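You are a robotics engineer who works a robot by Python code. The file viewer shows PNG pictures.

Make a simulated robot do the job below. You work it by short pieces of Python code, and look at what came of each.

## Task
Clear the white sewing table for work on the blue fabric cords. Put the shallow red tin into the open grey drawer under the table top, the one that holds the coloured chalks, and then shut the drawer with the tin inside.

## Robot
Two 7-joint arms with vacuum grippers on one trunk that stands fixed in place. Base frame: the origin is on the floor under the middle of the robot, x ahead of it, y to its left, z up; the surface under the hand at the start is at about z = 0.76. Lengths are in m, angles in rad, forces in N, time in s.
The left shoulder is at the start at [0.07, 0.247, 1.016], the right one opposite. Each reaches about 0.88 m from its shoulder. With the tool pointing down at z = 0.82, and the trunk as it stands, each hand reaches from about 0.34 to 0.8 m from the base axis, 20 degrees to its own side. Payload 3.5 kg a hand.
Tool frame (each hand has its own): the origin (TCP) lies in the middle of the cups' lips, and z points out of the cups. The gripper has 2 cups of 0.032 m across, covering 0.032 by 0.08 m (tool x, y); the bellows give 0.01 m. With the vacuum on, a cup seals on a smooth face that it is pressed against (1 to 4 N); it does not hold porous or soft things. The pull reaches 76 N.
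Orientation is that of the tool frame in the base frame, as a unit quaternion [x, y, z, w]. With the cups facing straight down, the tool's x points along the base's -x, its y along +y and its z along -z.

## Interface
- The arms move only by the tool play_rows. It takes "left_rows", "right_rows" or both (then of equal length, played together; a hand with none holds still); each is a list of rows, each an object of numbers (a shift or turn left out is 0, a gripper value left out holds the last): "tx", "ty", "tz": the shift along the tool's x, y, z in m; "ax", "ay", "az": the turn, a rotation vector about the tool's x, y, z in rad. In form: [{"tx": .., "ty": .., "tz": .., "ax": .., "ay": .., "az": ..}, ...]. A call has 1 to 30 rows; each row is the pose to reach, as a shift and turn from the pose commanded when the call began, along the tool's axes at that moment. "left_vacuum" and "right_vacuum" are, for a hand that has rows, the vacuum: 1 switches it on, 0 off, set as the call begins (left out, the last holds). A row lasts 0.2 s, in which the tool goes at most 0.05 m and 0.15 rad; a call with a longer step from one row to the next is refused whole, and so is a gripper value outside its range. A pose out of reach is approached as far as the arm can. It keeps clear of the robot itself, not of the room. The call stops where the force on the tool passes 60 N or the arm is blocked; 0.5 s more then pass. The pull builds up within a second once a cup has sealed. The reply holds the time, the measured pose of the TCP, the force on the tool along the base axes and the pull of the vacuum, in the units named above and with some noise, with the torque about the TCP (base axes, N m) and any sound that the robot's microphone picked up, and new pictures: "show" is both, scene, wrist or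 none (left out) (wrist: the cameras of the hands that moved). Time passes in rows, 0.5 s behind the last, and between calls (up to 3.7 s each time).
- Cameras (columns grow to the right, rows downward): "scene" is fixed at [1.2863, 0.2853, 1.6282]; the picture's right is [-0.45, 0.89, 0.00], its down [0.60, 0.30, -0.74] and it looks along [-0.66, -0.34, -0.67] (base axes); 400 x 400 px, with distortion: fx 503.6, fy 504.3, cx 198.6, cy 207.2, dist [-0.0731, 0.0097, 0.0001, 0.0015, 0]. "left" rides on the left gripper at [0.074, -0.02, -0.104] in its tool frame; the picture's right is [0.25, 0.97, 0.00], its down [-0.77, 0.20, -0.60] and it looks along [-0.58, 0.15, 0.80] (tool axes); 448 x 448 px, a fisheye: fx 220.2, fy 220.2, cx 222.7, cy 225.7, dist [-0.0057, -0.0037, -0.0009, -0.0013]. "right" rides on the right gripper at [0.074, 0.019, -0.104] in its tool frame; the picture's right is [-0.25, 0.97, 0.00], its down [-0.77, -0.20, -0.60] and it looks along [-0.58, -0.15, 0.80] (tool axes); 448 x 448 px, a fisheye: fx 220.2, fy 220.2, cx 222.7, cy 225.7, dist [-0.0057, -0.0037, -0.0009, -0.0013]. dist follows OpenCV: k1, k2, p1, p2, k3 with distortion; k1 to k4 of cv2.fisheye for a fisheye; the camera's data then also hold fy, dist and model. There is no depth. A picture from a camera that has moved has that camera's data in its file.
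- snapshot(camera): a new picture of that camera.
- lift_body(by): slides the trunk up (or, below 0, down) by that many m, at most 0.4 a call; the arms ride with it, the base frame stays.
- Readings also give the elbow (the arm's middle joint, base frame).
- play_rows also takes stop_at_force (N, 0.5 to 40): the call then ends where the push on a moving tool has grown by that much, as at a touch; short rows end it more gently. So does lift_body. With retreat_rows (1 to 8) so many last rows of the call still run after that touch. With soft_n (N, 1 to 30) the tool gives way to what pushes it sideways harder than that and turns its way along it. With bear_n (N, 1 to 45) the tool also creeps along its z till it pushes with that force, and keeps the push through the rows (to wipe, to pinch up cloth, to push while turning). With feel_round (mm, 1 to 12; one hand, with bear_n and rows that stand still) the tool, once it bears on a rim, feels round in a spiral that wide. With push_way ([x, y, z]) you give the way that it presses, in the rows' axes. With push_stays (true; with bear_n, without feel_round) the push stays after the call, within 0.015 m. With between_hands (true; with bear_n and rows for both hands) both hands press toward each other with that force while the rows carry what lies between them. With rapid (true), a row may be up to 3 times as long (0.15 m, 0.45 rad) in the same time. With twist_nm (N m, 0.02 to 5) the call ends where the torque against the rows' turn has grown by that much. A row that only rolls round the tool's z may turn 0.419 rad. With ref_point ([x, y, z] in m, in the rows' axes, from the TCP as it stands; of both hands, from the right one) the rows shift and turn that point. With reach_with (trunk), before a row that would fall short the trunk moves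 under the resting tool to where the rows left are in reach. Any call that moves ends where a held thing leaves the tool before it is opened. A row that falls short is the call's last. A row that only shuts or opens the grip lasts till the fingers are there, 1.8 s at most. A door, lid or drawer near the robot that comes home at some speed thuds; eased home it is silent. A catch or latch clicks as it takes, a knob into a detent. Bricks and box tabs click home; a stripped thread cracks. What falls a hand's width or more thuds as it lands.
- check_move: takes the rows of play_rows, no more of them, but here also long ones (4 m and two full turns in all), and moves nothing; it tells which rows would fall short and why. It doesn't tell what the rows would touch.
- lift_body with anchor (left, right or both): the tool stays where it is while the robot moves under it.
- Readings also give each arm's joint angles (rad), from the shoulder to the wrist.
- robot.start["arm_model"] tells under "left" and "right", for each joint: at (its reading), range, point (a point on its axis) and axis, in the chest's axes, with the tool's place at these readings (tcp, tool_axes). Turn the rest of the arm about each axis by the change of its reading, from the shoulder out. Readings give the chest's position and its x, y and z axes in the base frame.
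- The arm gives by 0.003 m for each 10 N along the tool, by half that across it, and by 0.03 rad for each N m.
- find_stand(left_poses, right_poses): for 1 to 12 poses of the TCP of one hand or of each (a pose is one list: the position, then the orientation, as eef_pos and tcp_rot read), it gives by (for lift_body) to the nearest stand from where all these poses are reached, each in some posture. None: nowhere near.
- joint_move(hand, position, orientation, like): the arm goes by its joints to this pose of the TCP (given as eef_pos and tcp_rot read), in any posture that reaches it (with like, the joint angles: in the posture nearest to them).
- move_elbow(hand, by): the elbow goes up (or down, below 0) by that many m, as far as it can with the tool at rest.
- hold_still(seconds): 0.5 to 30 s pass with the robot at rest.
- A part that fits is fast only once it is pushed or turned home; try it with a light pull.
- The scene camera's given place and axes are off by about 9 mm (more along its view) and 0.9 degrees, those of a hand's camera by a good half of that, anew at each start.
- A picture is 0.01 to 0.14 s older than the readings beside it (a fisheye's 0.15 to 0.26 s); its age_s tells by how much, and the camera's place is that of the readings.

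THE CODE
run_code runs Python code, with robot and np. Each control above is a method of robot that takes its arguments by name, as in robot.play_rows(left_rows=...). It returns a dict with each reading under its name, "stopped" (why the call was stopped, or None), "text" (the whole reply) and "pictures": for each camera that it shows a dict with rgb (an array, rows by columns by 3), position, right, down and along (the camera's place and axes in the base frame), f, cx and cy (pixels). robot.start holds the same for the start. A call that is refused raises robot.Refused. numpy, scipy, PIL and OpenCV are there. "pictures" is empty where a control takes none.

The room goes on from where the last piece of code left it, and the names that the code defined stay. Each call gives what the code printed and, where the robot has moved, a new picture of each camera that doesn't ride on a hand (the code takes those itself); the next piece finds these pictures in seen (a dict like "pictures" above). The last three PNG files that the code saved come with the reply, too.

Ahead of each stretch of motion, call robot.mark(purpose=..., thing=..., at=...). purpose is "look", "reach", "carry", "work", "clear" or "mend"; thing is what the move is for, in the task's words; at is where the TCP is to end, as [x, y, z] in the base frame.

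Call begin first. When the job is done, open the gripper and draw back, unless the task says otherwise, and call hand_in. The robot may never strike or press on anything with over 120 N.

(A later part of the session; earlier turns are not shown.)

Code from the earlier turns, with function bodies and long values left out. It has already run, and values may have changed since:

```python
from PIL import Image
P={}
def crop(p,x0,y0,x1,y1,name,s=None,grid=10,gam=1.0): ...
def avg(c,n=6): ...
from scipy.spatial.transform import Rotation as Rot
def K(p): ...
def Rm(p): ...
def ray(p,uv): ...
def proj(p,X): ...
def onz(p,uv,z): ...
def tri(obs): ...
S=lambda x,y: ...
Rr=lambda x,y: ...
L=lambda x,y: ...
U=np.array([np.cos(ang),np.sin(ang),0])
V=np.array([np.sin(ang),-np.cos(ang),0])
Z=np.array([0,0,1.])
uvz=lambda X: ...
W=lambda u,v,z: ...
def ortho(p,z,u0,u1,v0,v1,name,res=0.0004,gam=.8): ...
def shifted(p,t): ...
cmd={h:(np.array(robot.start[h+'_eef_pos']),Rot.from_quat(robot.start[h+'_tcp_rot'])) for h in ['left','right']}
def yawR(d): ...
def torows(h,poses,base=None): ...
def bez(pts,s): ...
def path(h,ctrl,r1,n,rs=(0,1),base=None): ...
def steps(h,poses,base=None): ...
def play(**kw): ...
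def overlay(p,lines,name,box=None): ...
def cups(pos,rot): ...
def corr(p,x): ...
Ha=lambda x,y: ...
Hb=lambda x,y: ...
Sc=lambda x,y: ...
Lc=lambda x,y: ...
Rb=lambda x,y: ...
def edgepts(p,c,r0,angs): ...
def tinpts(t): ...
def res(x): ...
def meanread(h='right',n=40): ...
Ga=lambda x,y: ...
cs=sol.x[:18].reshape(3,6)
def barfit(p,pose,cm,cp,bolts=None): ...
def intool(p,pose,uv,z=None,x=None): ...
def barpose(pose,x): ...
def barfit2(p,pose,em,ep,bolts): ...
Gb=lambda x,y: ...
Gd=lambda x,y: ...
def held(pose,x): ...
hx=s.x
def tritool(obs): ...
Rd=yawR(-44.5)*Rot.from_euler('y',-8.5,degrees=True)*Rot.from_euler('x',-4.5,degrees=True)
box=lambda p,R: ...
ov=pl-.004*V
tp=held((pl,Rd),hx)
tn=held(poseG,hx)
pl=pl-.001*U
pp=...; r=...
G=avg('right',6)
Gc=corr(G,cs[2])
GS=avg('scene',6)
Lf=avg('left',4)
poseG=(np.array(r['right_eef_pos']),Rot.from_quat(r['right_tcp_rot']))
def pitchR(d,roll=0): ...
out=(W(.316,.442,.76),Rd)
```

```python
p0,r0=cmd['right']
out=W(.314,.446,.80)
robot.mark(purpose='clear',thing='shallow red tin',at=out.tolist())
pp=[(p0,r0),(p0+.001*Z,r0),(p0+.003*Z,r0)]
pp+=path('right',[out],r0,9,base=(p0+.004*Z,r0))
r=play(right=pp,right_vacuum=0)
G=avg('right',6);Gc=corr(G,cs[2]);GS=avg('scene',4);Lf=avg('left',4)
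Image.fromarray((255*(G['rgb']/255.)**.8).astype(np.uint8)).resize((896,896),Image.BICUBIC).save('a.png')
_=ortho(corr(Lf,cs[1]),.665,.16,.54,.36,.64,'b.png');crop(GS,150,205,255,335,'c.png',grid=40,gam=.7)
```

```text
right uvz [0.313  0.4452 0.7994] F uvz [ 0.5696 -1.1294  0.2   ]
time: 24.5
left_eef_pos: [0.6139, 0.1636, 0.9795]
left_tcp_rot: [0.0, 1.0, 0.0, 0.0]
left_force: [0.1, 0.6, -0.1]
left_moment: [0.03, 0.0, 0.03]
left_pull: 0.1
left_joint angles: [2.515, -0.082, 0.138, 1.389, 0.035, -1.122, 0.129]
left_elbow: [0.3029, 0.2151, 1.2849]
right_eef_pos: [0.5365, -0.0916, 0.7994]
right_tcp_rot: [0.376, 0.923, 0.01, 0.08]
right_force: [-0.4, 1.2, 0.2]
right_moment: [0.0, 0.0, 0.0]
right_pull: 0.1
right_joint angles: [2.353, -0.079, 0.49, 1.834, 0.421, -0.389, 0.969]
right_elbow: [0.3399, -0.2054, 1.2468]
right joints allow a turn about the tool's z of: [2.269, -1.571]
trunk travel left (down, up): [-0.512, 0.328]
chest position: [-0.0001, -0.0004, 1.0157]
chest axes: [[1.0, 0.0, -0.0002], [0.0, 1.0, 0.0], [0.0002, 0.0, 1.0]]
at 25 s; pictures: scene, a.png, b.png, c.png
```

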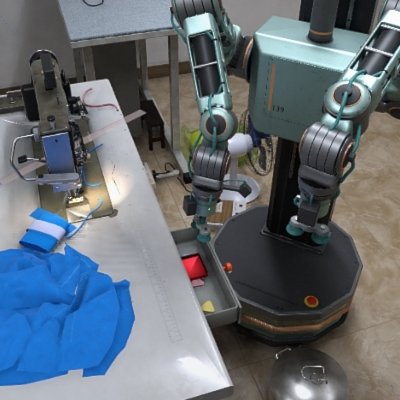

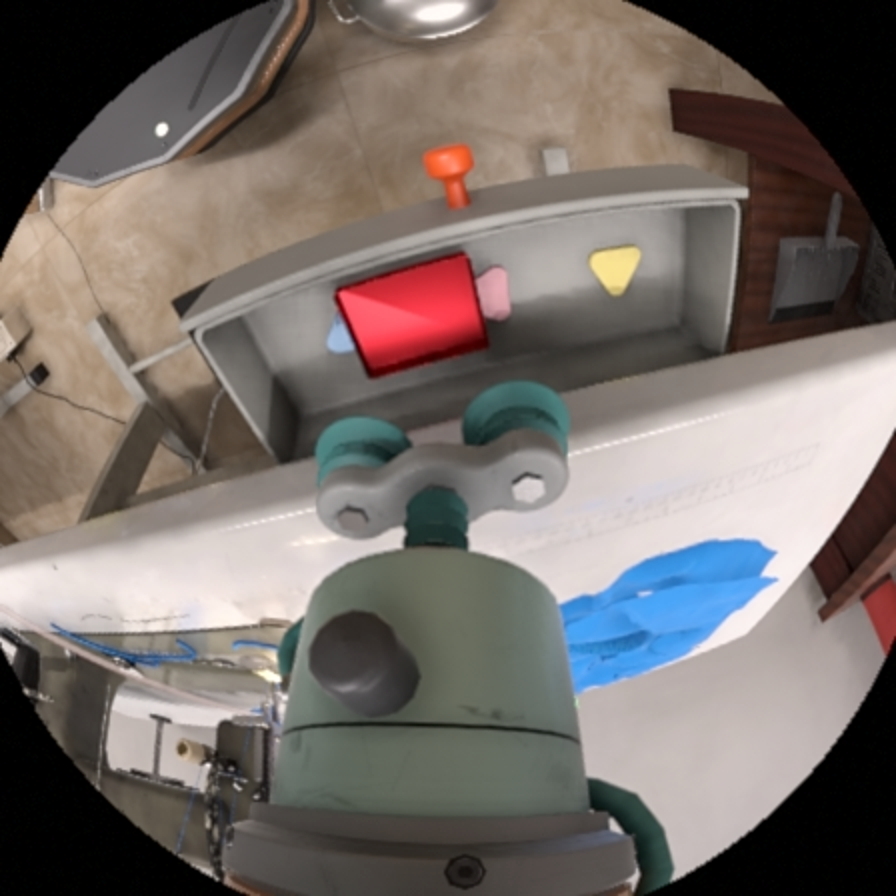

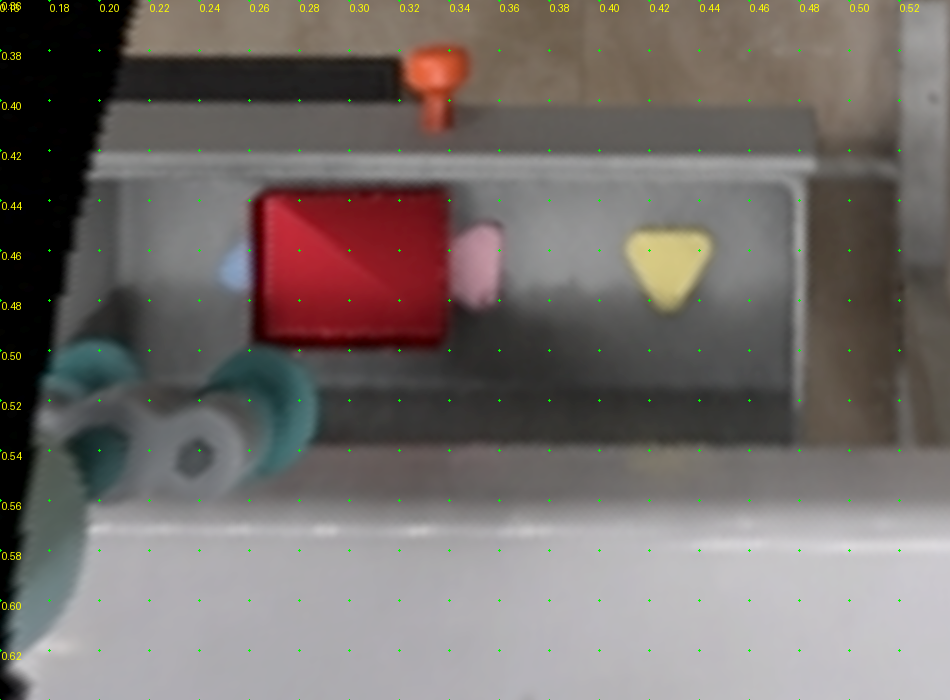

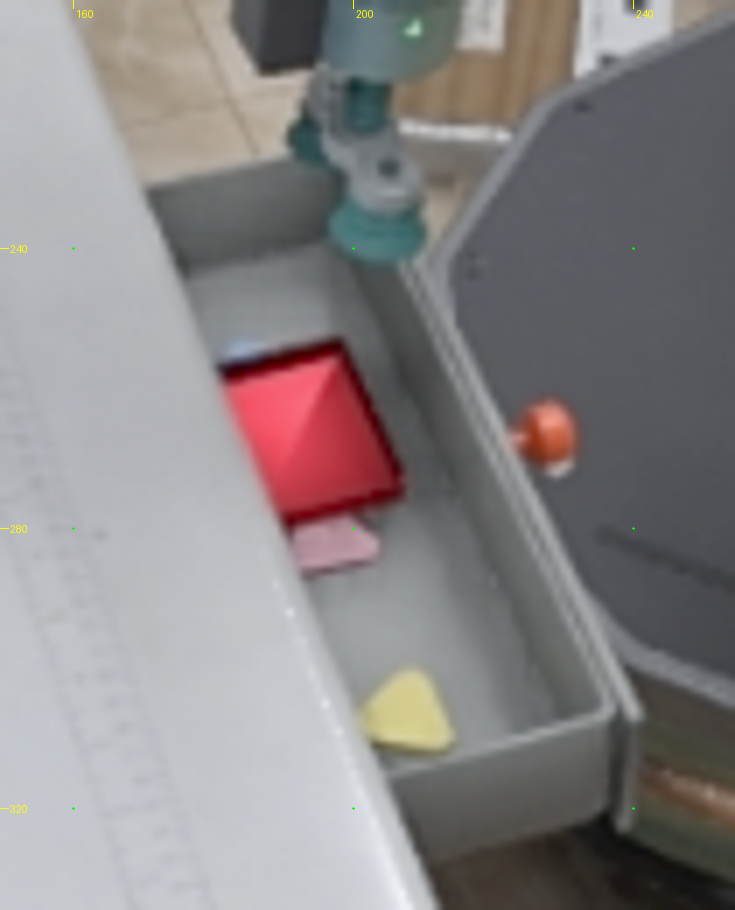

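```python
Rs=pitchR(90)
pre=W(.41,.392,.684)
pp=path('left',[W(.48,.31,.82),W(.41,.32,.684),pre],Rs,22,rs=(0,.92));print(steps('left',pp))
print(robot.check_move(left_rows=torows('left',pp))['text'])
robot.mark(purpose='reach',thing='grey drawer',at=pre.tolist())
r=play(left=pp,left_vacuum=0)
G=avg('right',3);Lf=avg('left',3)
Image.fromarray(G['rgb']).resize((896,896),Image.BICUBIC).save('a.png')
Image.fromarray((255*(Lf['rgb']/255.)**.7).astype(np.uint8)).resize((896,896),Image.BICUBIC).save('b.png')
```

```text
(np.float64(0.028176689340720547), 0.12693003564444563)
every row is in reach
left uvz [0.4108 0.3914 0.682 ] F uvz [-0.1399 -0.4248  1.8   ]
time: 29.3
left_eef_pos: [0.5672, 0.0157, 0.682]
left_tcp_rot: [0.267, 0.655, -0.269, 0.653]
left_force: [-0.4, 0.2, 1.8]
left_moment: [-0.01, 0.01, 0.03]
left_pull: 0.2
left_joint angles: [1.323, 0.291, 0.515, 1.576, -1.253, 0.478, -1.84]
left_elbow: [0.3993, 0.3329, 0.9054]
right_eef_pos: [0.5366, -0.0915, 0.7992]
right_tcp_rot: [0.376, 0.923, 0.009, 0.08]
right_force: [-0.5, -0.9, -0.3]
right_moment: [0.01, 0.03, -0.02]
right_pull: 0.2
right_joint angles: [2.351, -0.08, 0.49, 1.834, 0.421, -0.387, 0.969]
right_elbow: [0.3424, -0.2039, 1.2471]
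left joints allow a turn about the tool's z of: [1.222, -5.76]
trunk travel left (down, up): [-0.512, 0.328]
chest position: [0.0006, 0.0004, 1.0174]
chest axes: [[1.0, 0.0, -0.0002], [0.0, 1.0, -0.0002], [0.0002, 0.0002, 1.0]]
at 29 s; pictures: scene, a.png, b.png
```

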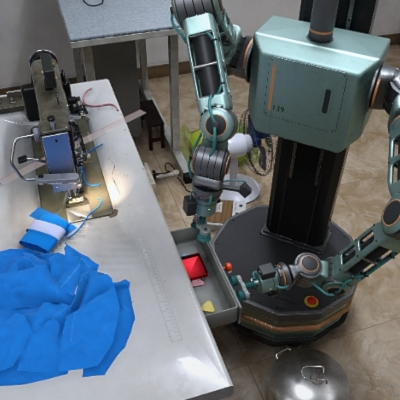

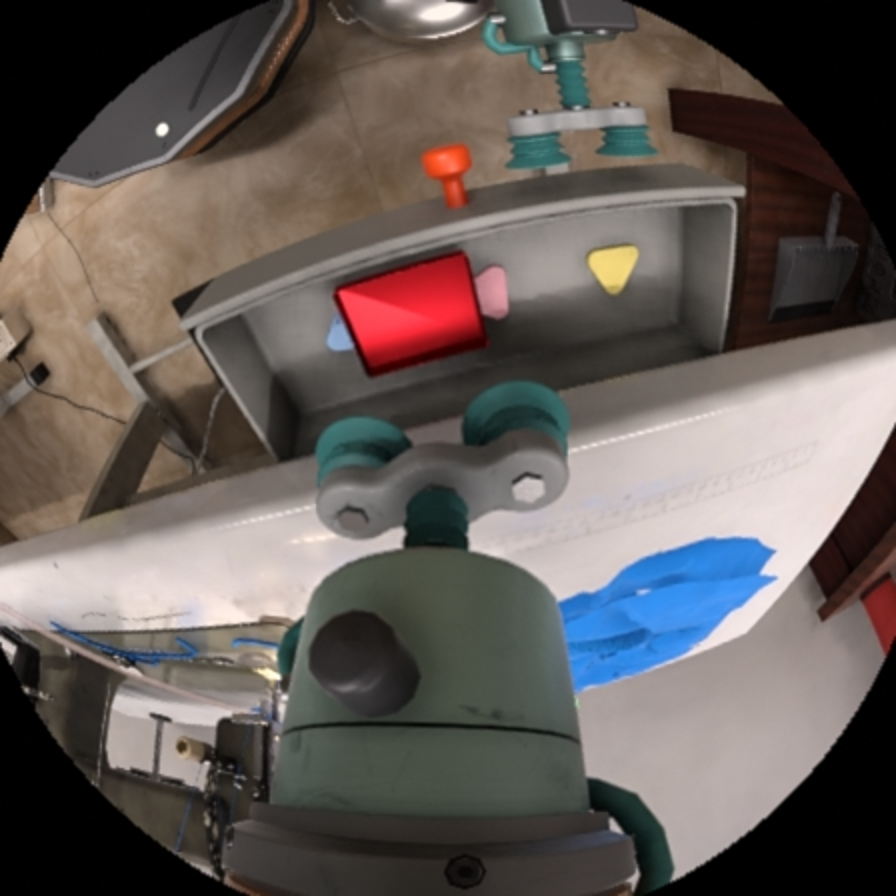

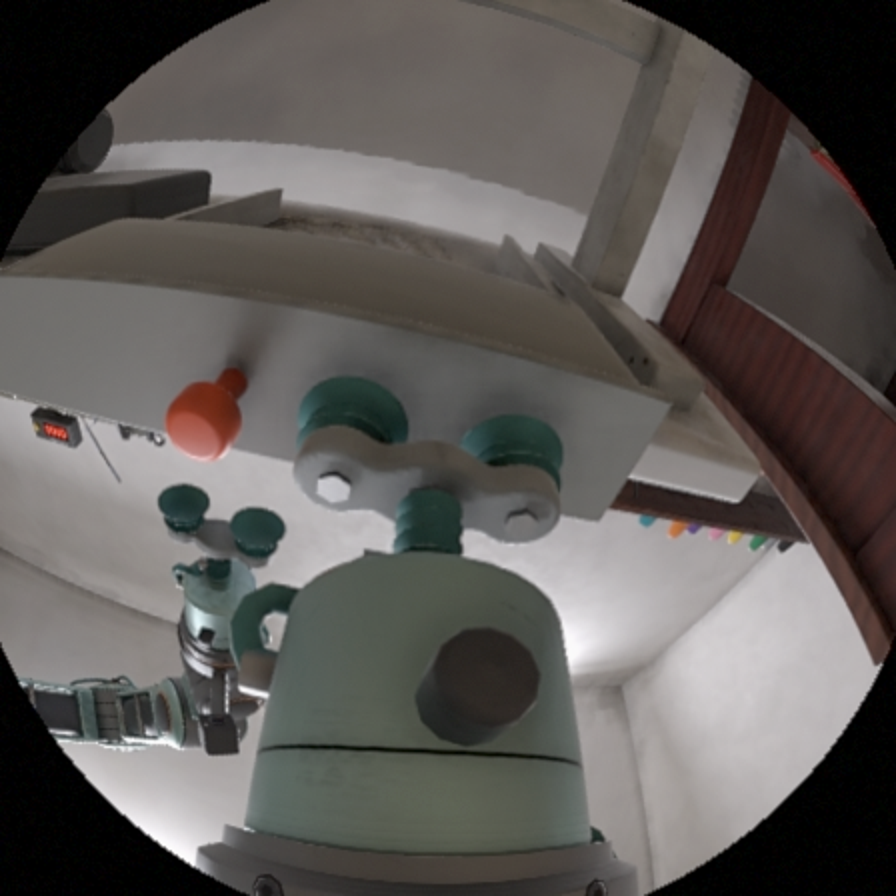

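```python
vs=list(np.arange(.398,.495,.006))+list(np.arange(.498,.5401,.0035))
print(len(vs))
robot.mark(purpose='work',thing='grey drawer',at=W(.41,.515,.684).tolist())
r=play(left=[(W(.41,v,.684),Rs) for v in vs],left_vacuum=0,stop_at_force=14)
G=avg('right',3);Lf=avg('left',4)
Image.fromarray(G['rgb']).resize((896,896),Image.BICUBIC).save('a.png')
Image.fromarray((255*(Lf['rgb']/255.)**.7).astype(np.uint8)).resize((896,896),Image.BICUBIC).save('b.png')
```

```text
30
left uvz [0.4095 0.5097 0.6829] F uvz [-0.2621 -5.9406 -1.2   ]
time: 35.5
left_eef_pos: [0.6502, -0.0686, 0.6829]
left_tcp_rot: [0.269, 0.656, -0.269, 0.652]
left_force: [-4.4, 4.0, -1.2]
left_moment: [-0.05, -0.04, 0.01]
left_pull: 0.0
left_joint angles: [1.299, 0.093, 0.637, 1.182, -0.953, 0.471, -1.508]
left_elbow: [0.409, 0.2637, 0.9001]
right_eef_pos: [0.5364, -0.0918, 0.7993]
right_tcp_rot: [0.377, 0.923, 0.009, 0.08]
right_force: [-0.3, 0.0, 0.2]
right_moment: [-0.02, -0.04, -0.01]
right_pull: 0.1
right_joint angles: [2.351, -0.079, 0.489, 1.834, 0.419, -0.387, 0.969]
right_elbow: [0.3424, -0.2039, 1.2471]
left joints allow a turn about the tool's z of: [2.269, -5.76]
trunk travel left (down, up): [-0.513, 0.327]
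chest position: [0.0002, 0.0008, 1.0173]
chest axes: [[1.0, -0.0003, 0.0004], [0.0003, 1.0, -0.0006], [-0.0004, 0.0006, 1.0]]
heard: thud
stopped in row 25 (left hand): the force on the tool changed by as much as was asked; the commanded pose now lies on the row's line, as far along as the tool got
at 35 s; pictures: scene, a.png, b.png
```

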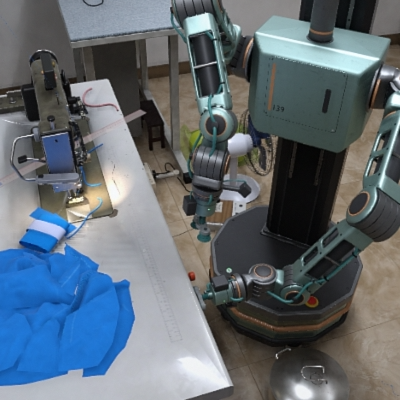

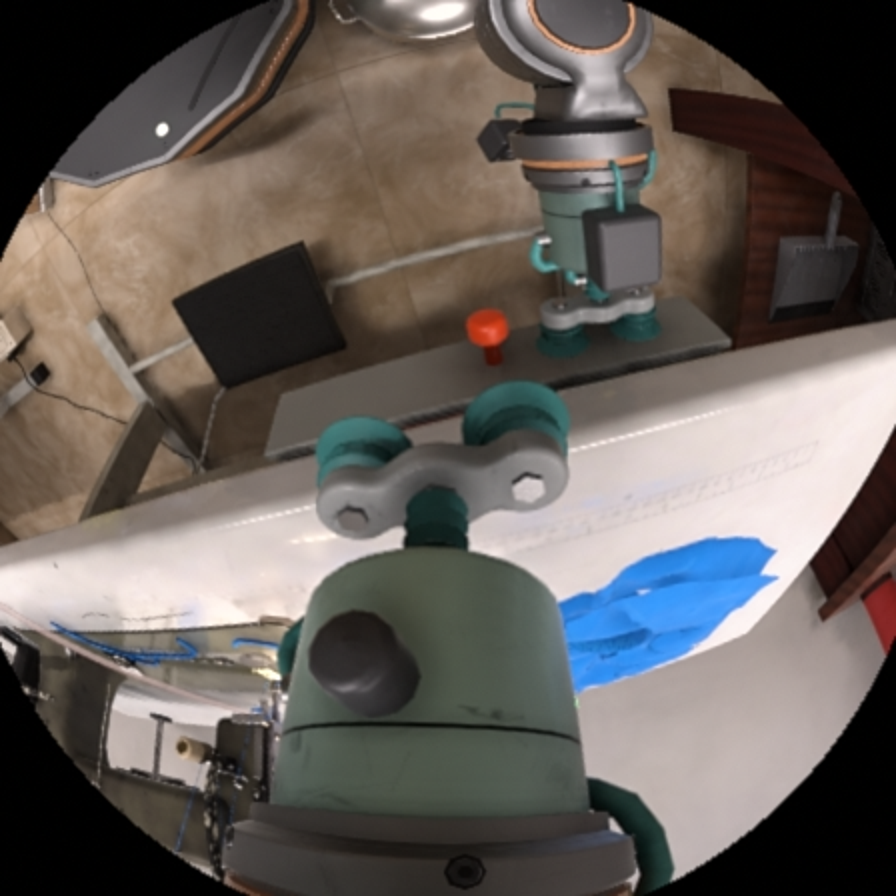

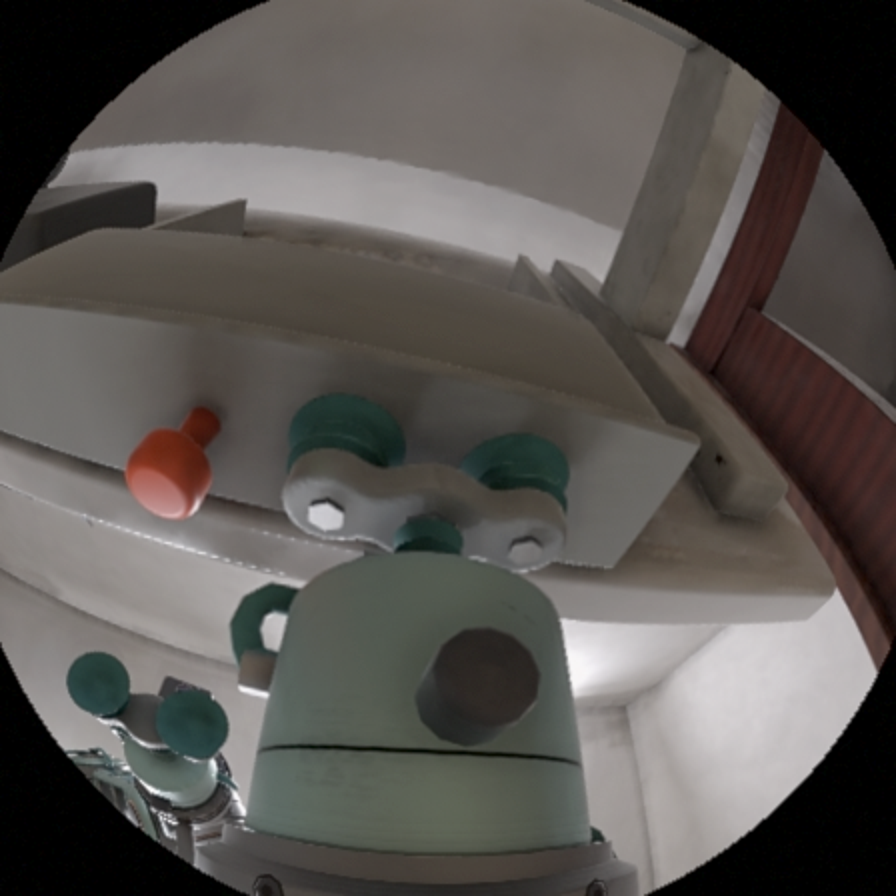

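```python
bl=W(.425,.39,.71);br=W(.29,.43,.88)
robot.mark(purpose='clear',thing='grey drawer',at=bl.tolist())
r=play(left=path('left',[W(.41,.44,.684),bl],Rs,8),right=path('right',[br],cmd['right'][1],8),left_vacuum=0,right_vacuum=0)
G=avg('right',6);Lf=avg('left',6);GS=avg('scene',6)
front=[W(u,.500,z) for u,z in [(.2,.7125),(.343,.7125),(.486,.7125),(.486,.655),(.343,.655),(.2,.655),(.2,.7125)]]
overlay(corr(G,cs[2]),[front],'a.png')
q=corr(Lf,cs[1]);q['rgb']=(255*(Lf['rgb']/255.)**.7).astype(np.uint8);overlay(q,[front],'b.png')
Image.fromarray(np.hstack([P['scene']['rgb'],GS['rgb']])).resize((1600,800),Image.BICUBIC).save('c.png')
```

```text
left uvz [0.4259 0.391  0.7099] F uvz [-0.3523 -0.3548 -0.1   ]
right uvz [0.2893 0.4285 0.8786] F uvz [0.2119 0.0715 0.2   ]
time: 37.5
left_eef_pos: [0.5776, 0.0267, 0.7099]
left_tcp_rot: [0.269, 0.652, -0.269, 0.656]
left_force: [-0.5, 0.0, -0.1]
left_moment: [-0.01, 0.01, 0.03]
left_pull: 0.0
left_joint angles: [1.407, 0.305, 0.478, 1.628, -1.257, 0.494, -1.813]
left_elbow: [0.4022, 0.3383, 0.9327]
right_eef_pos: [0.5079, -0.0967, 0.8786]
right_tcp_rot: [0.375, 0.923, 0.01, 0.081]
right_force: [0.2, 0.1, 0.2]
right_moment: [-0.02, 0.02, -0.02]
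right_pull: 0.0
right_joint angles: [2.56, -0.021, 0.546, 1.937, 0.442, -0.513, 0.983]
right_elbow: [0.2877, -0.2211, 1.2991]
left joints allow a turn about the tool's z of: [1.222, -5.236]
right joints allow a turn about the tool's z of: [2.094, -2.618]
trunk travel left (down, up): [-0.513, 0.327]
chest position: [0.0005, 0.0003, 1.0174]
chest axes: [[1.0, 0.0, -0.0001], [0.0, 1.0, 0.0], [0.0001, 0.0, 1.0]]
at 38 s; pictures: scene, a.png, b.png, c.png
```

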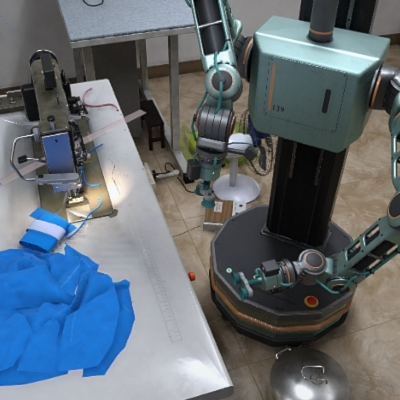

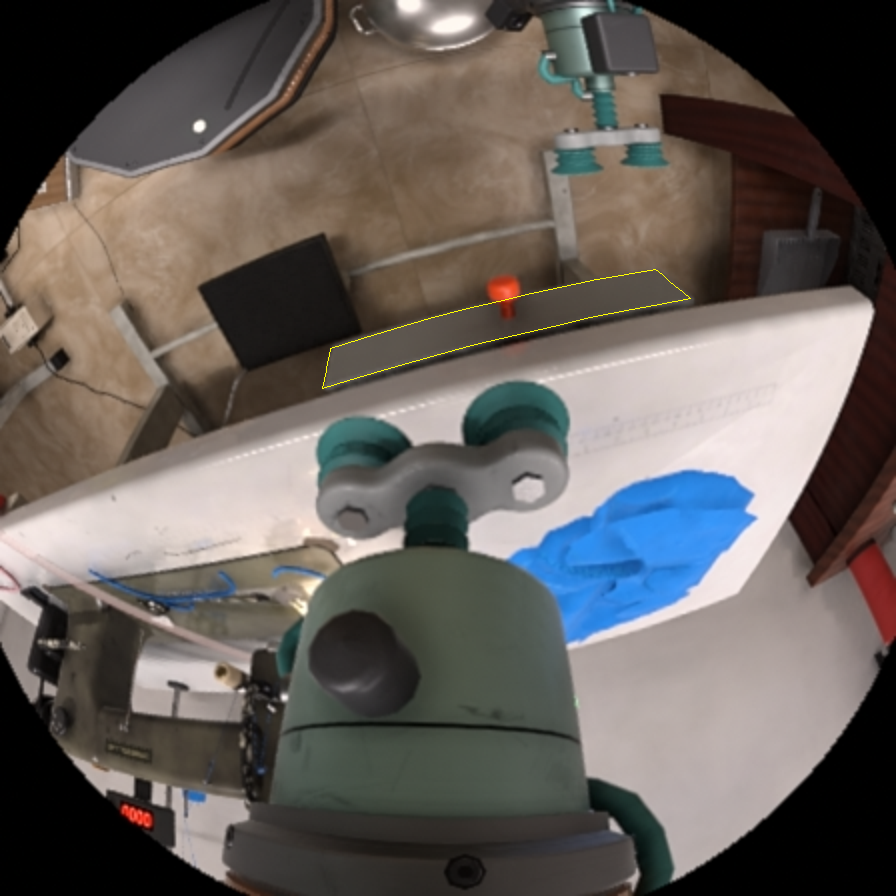

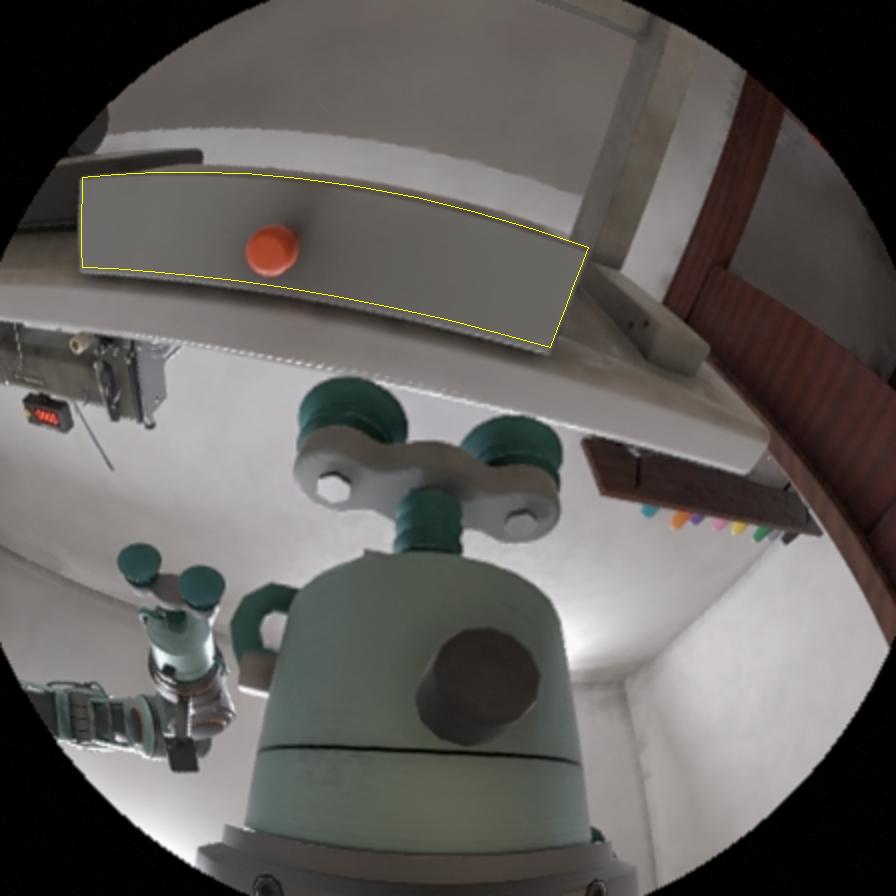

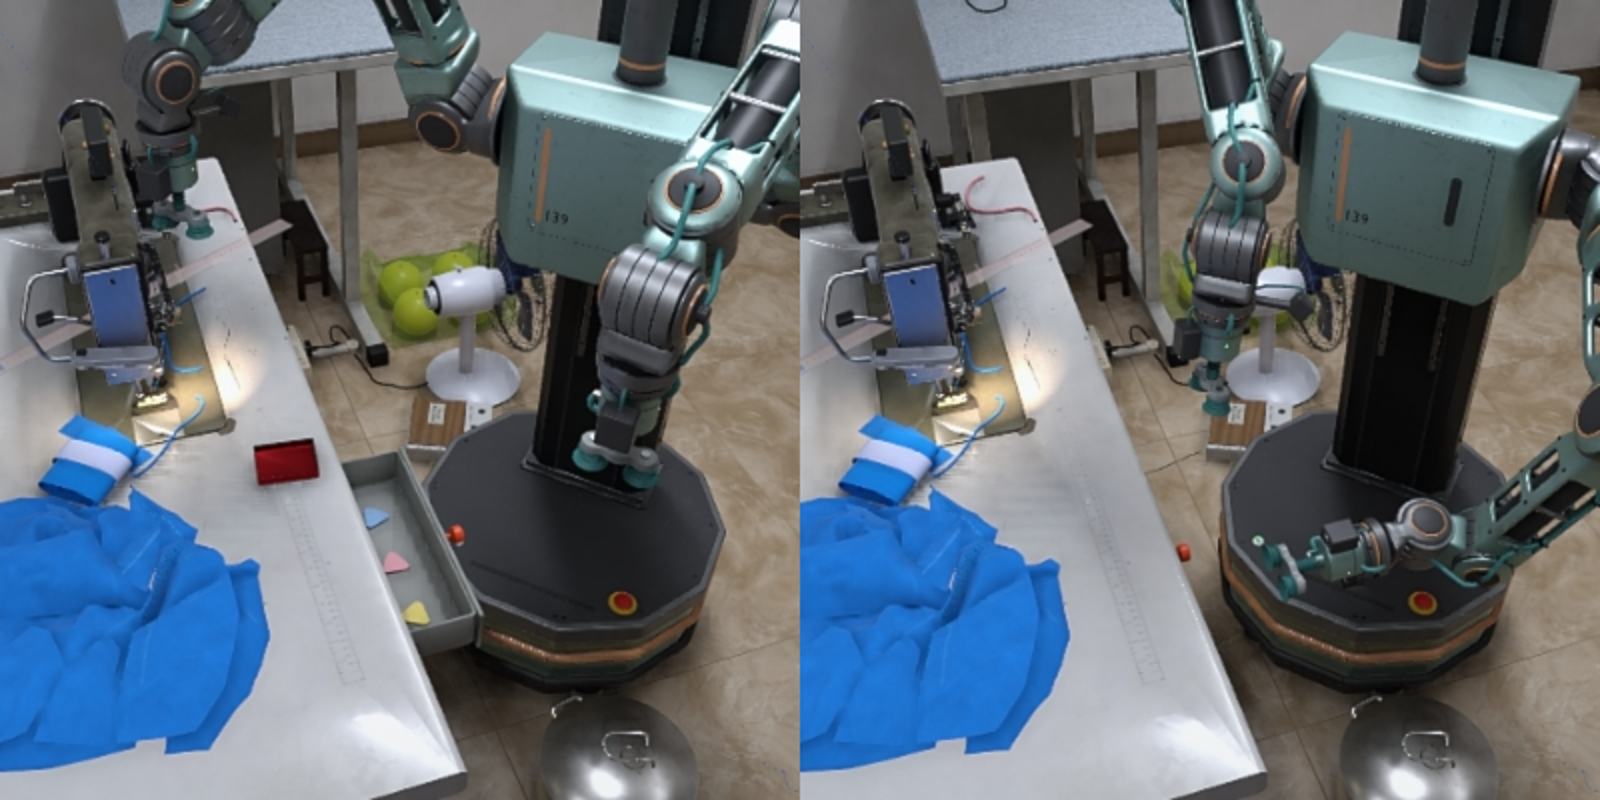

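Request:
hand_in()

```text
Handed in.
```

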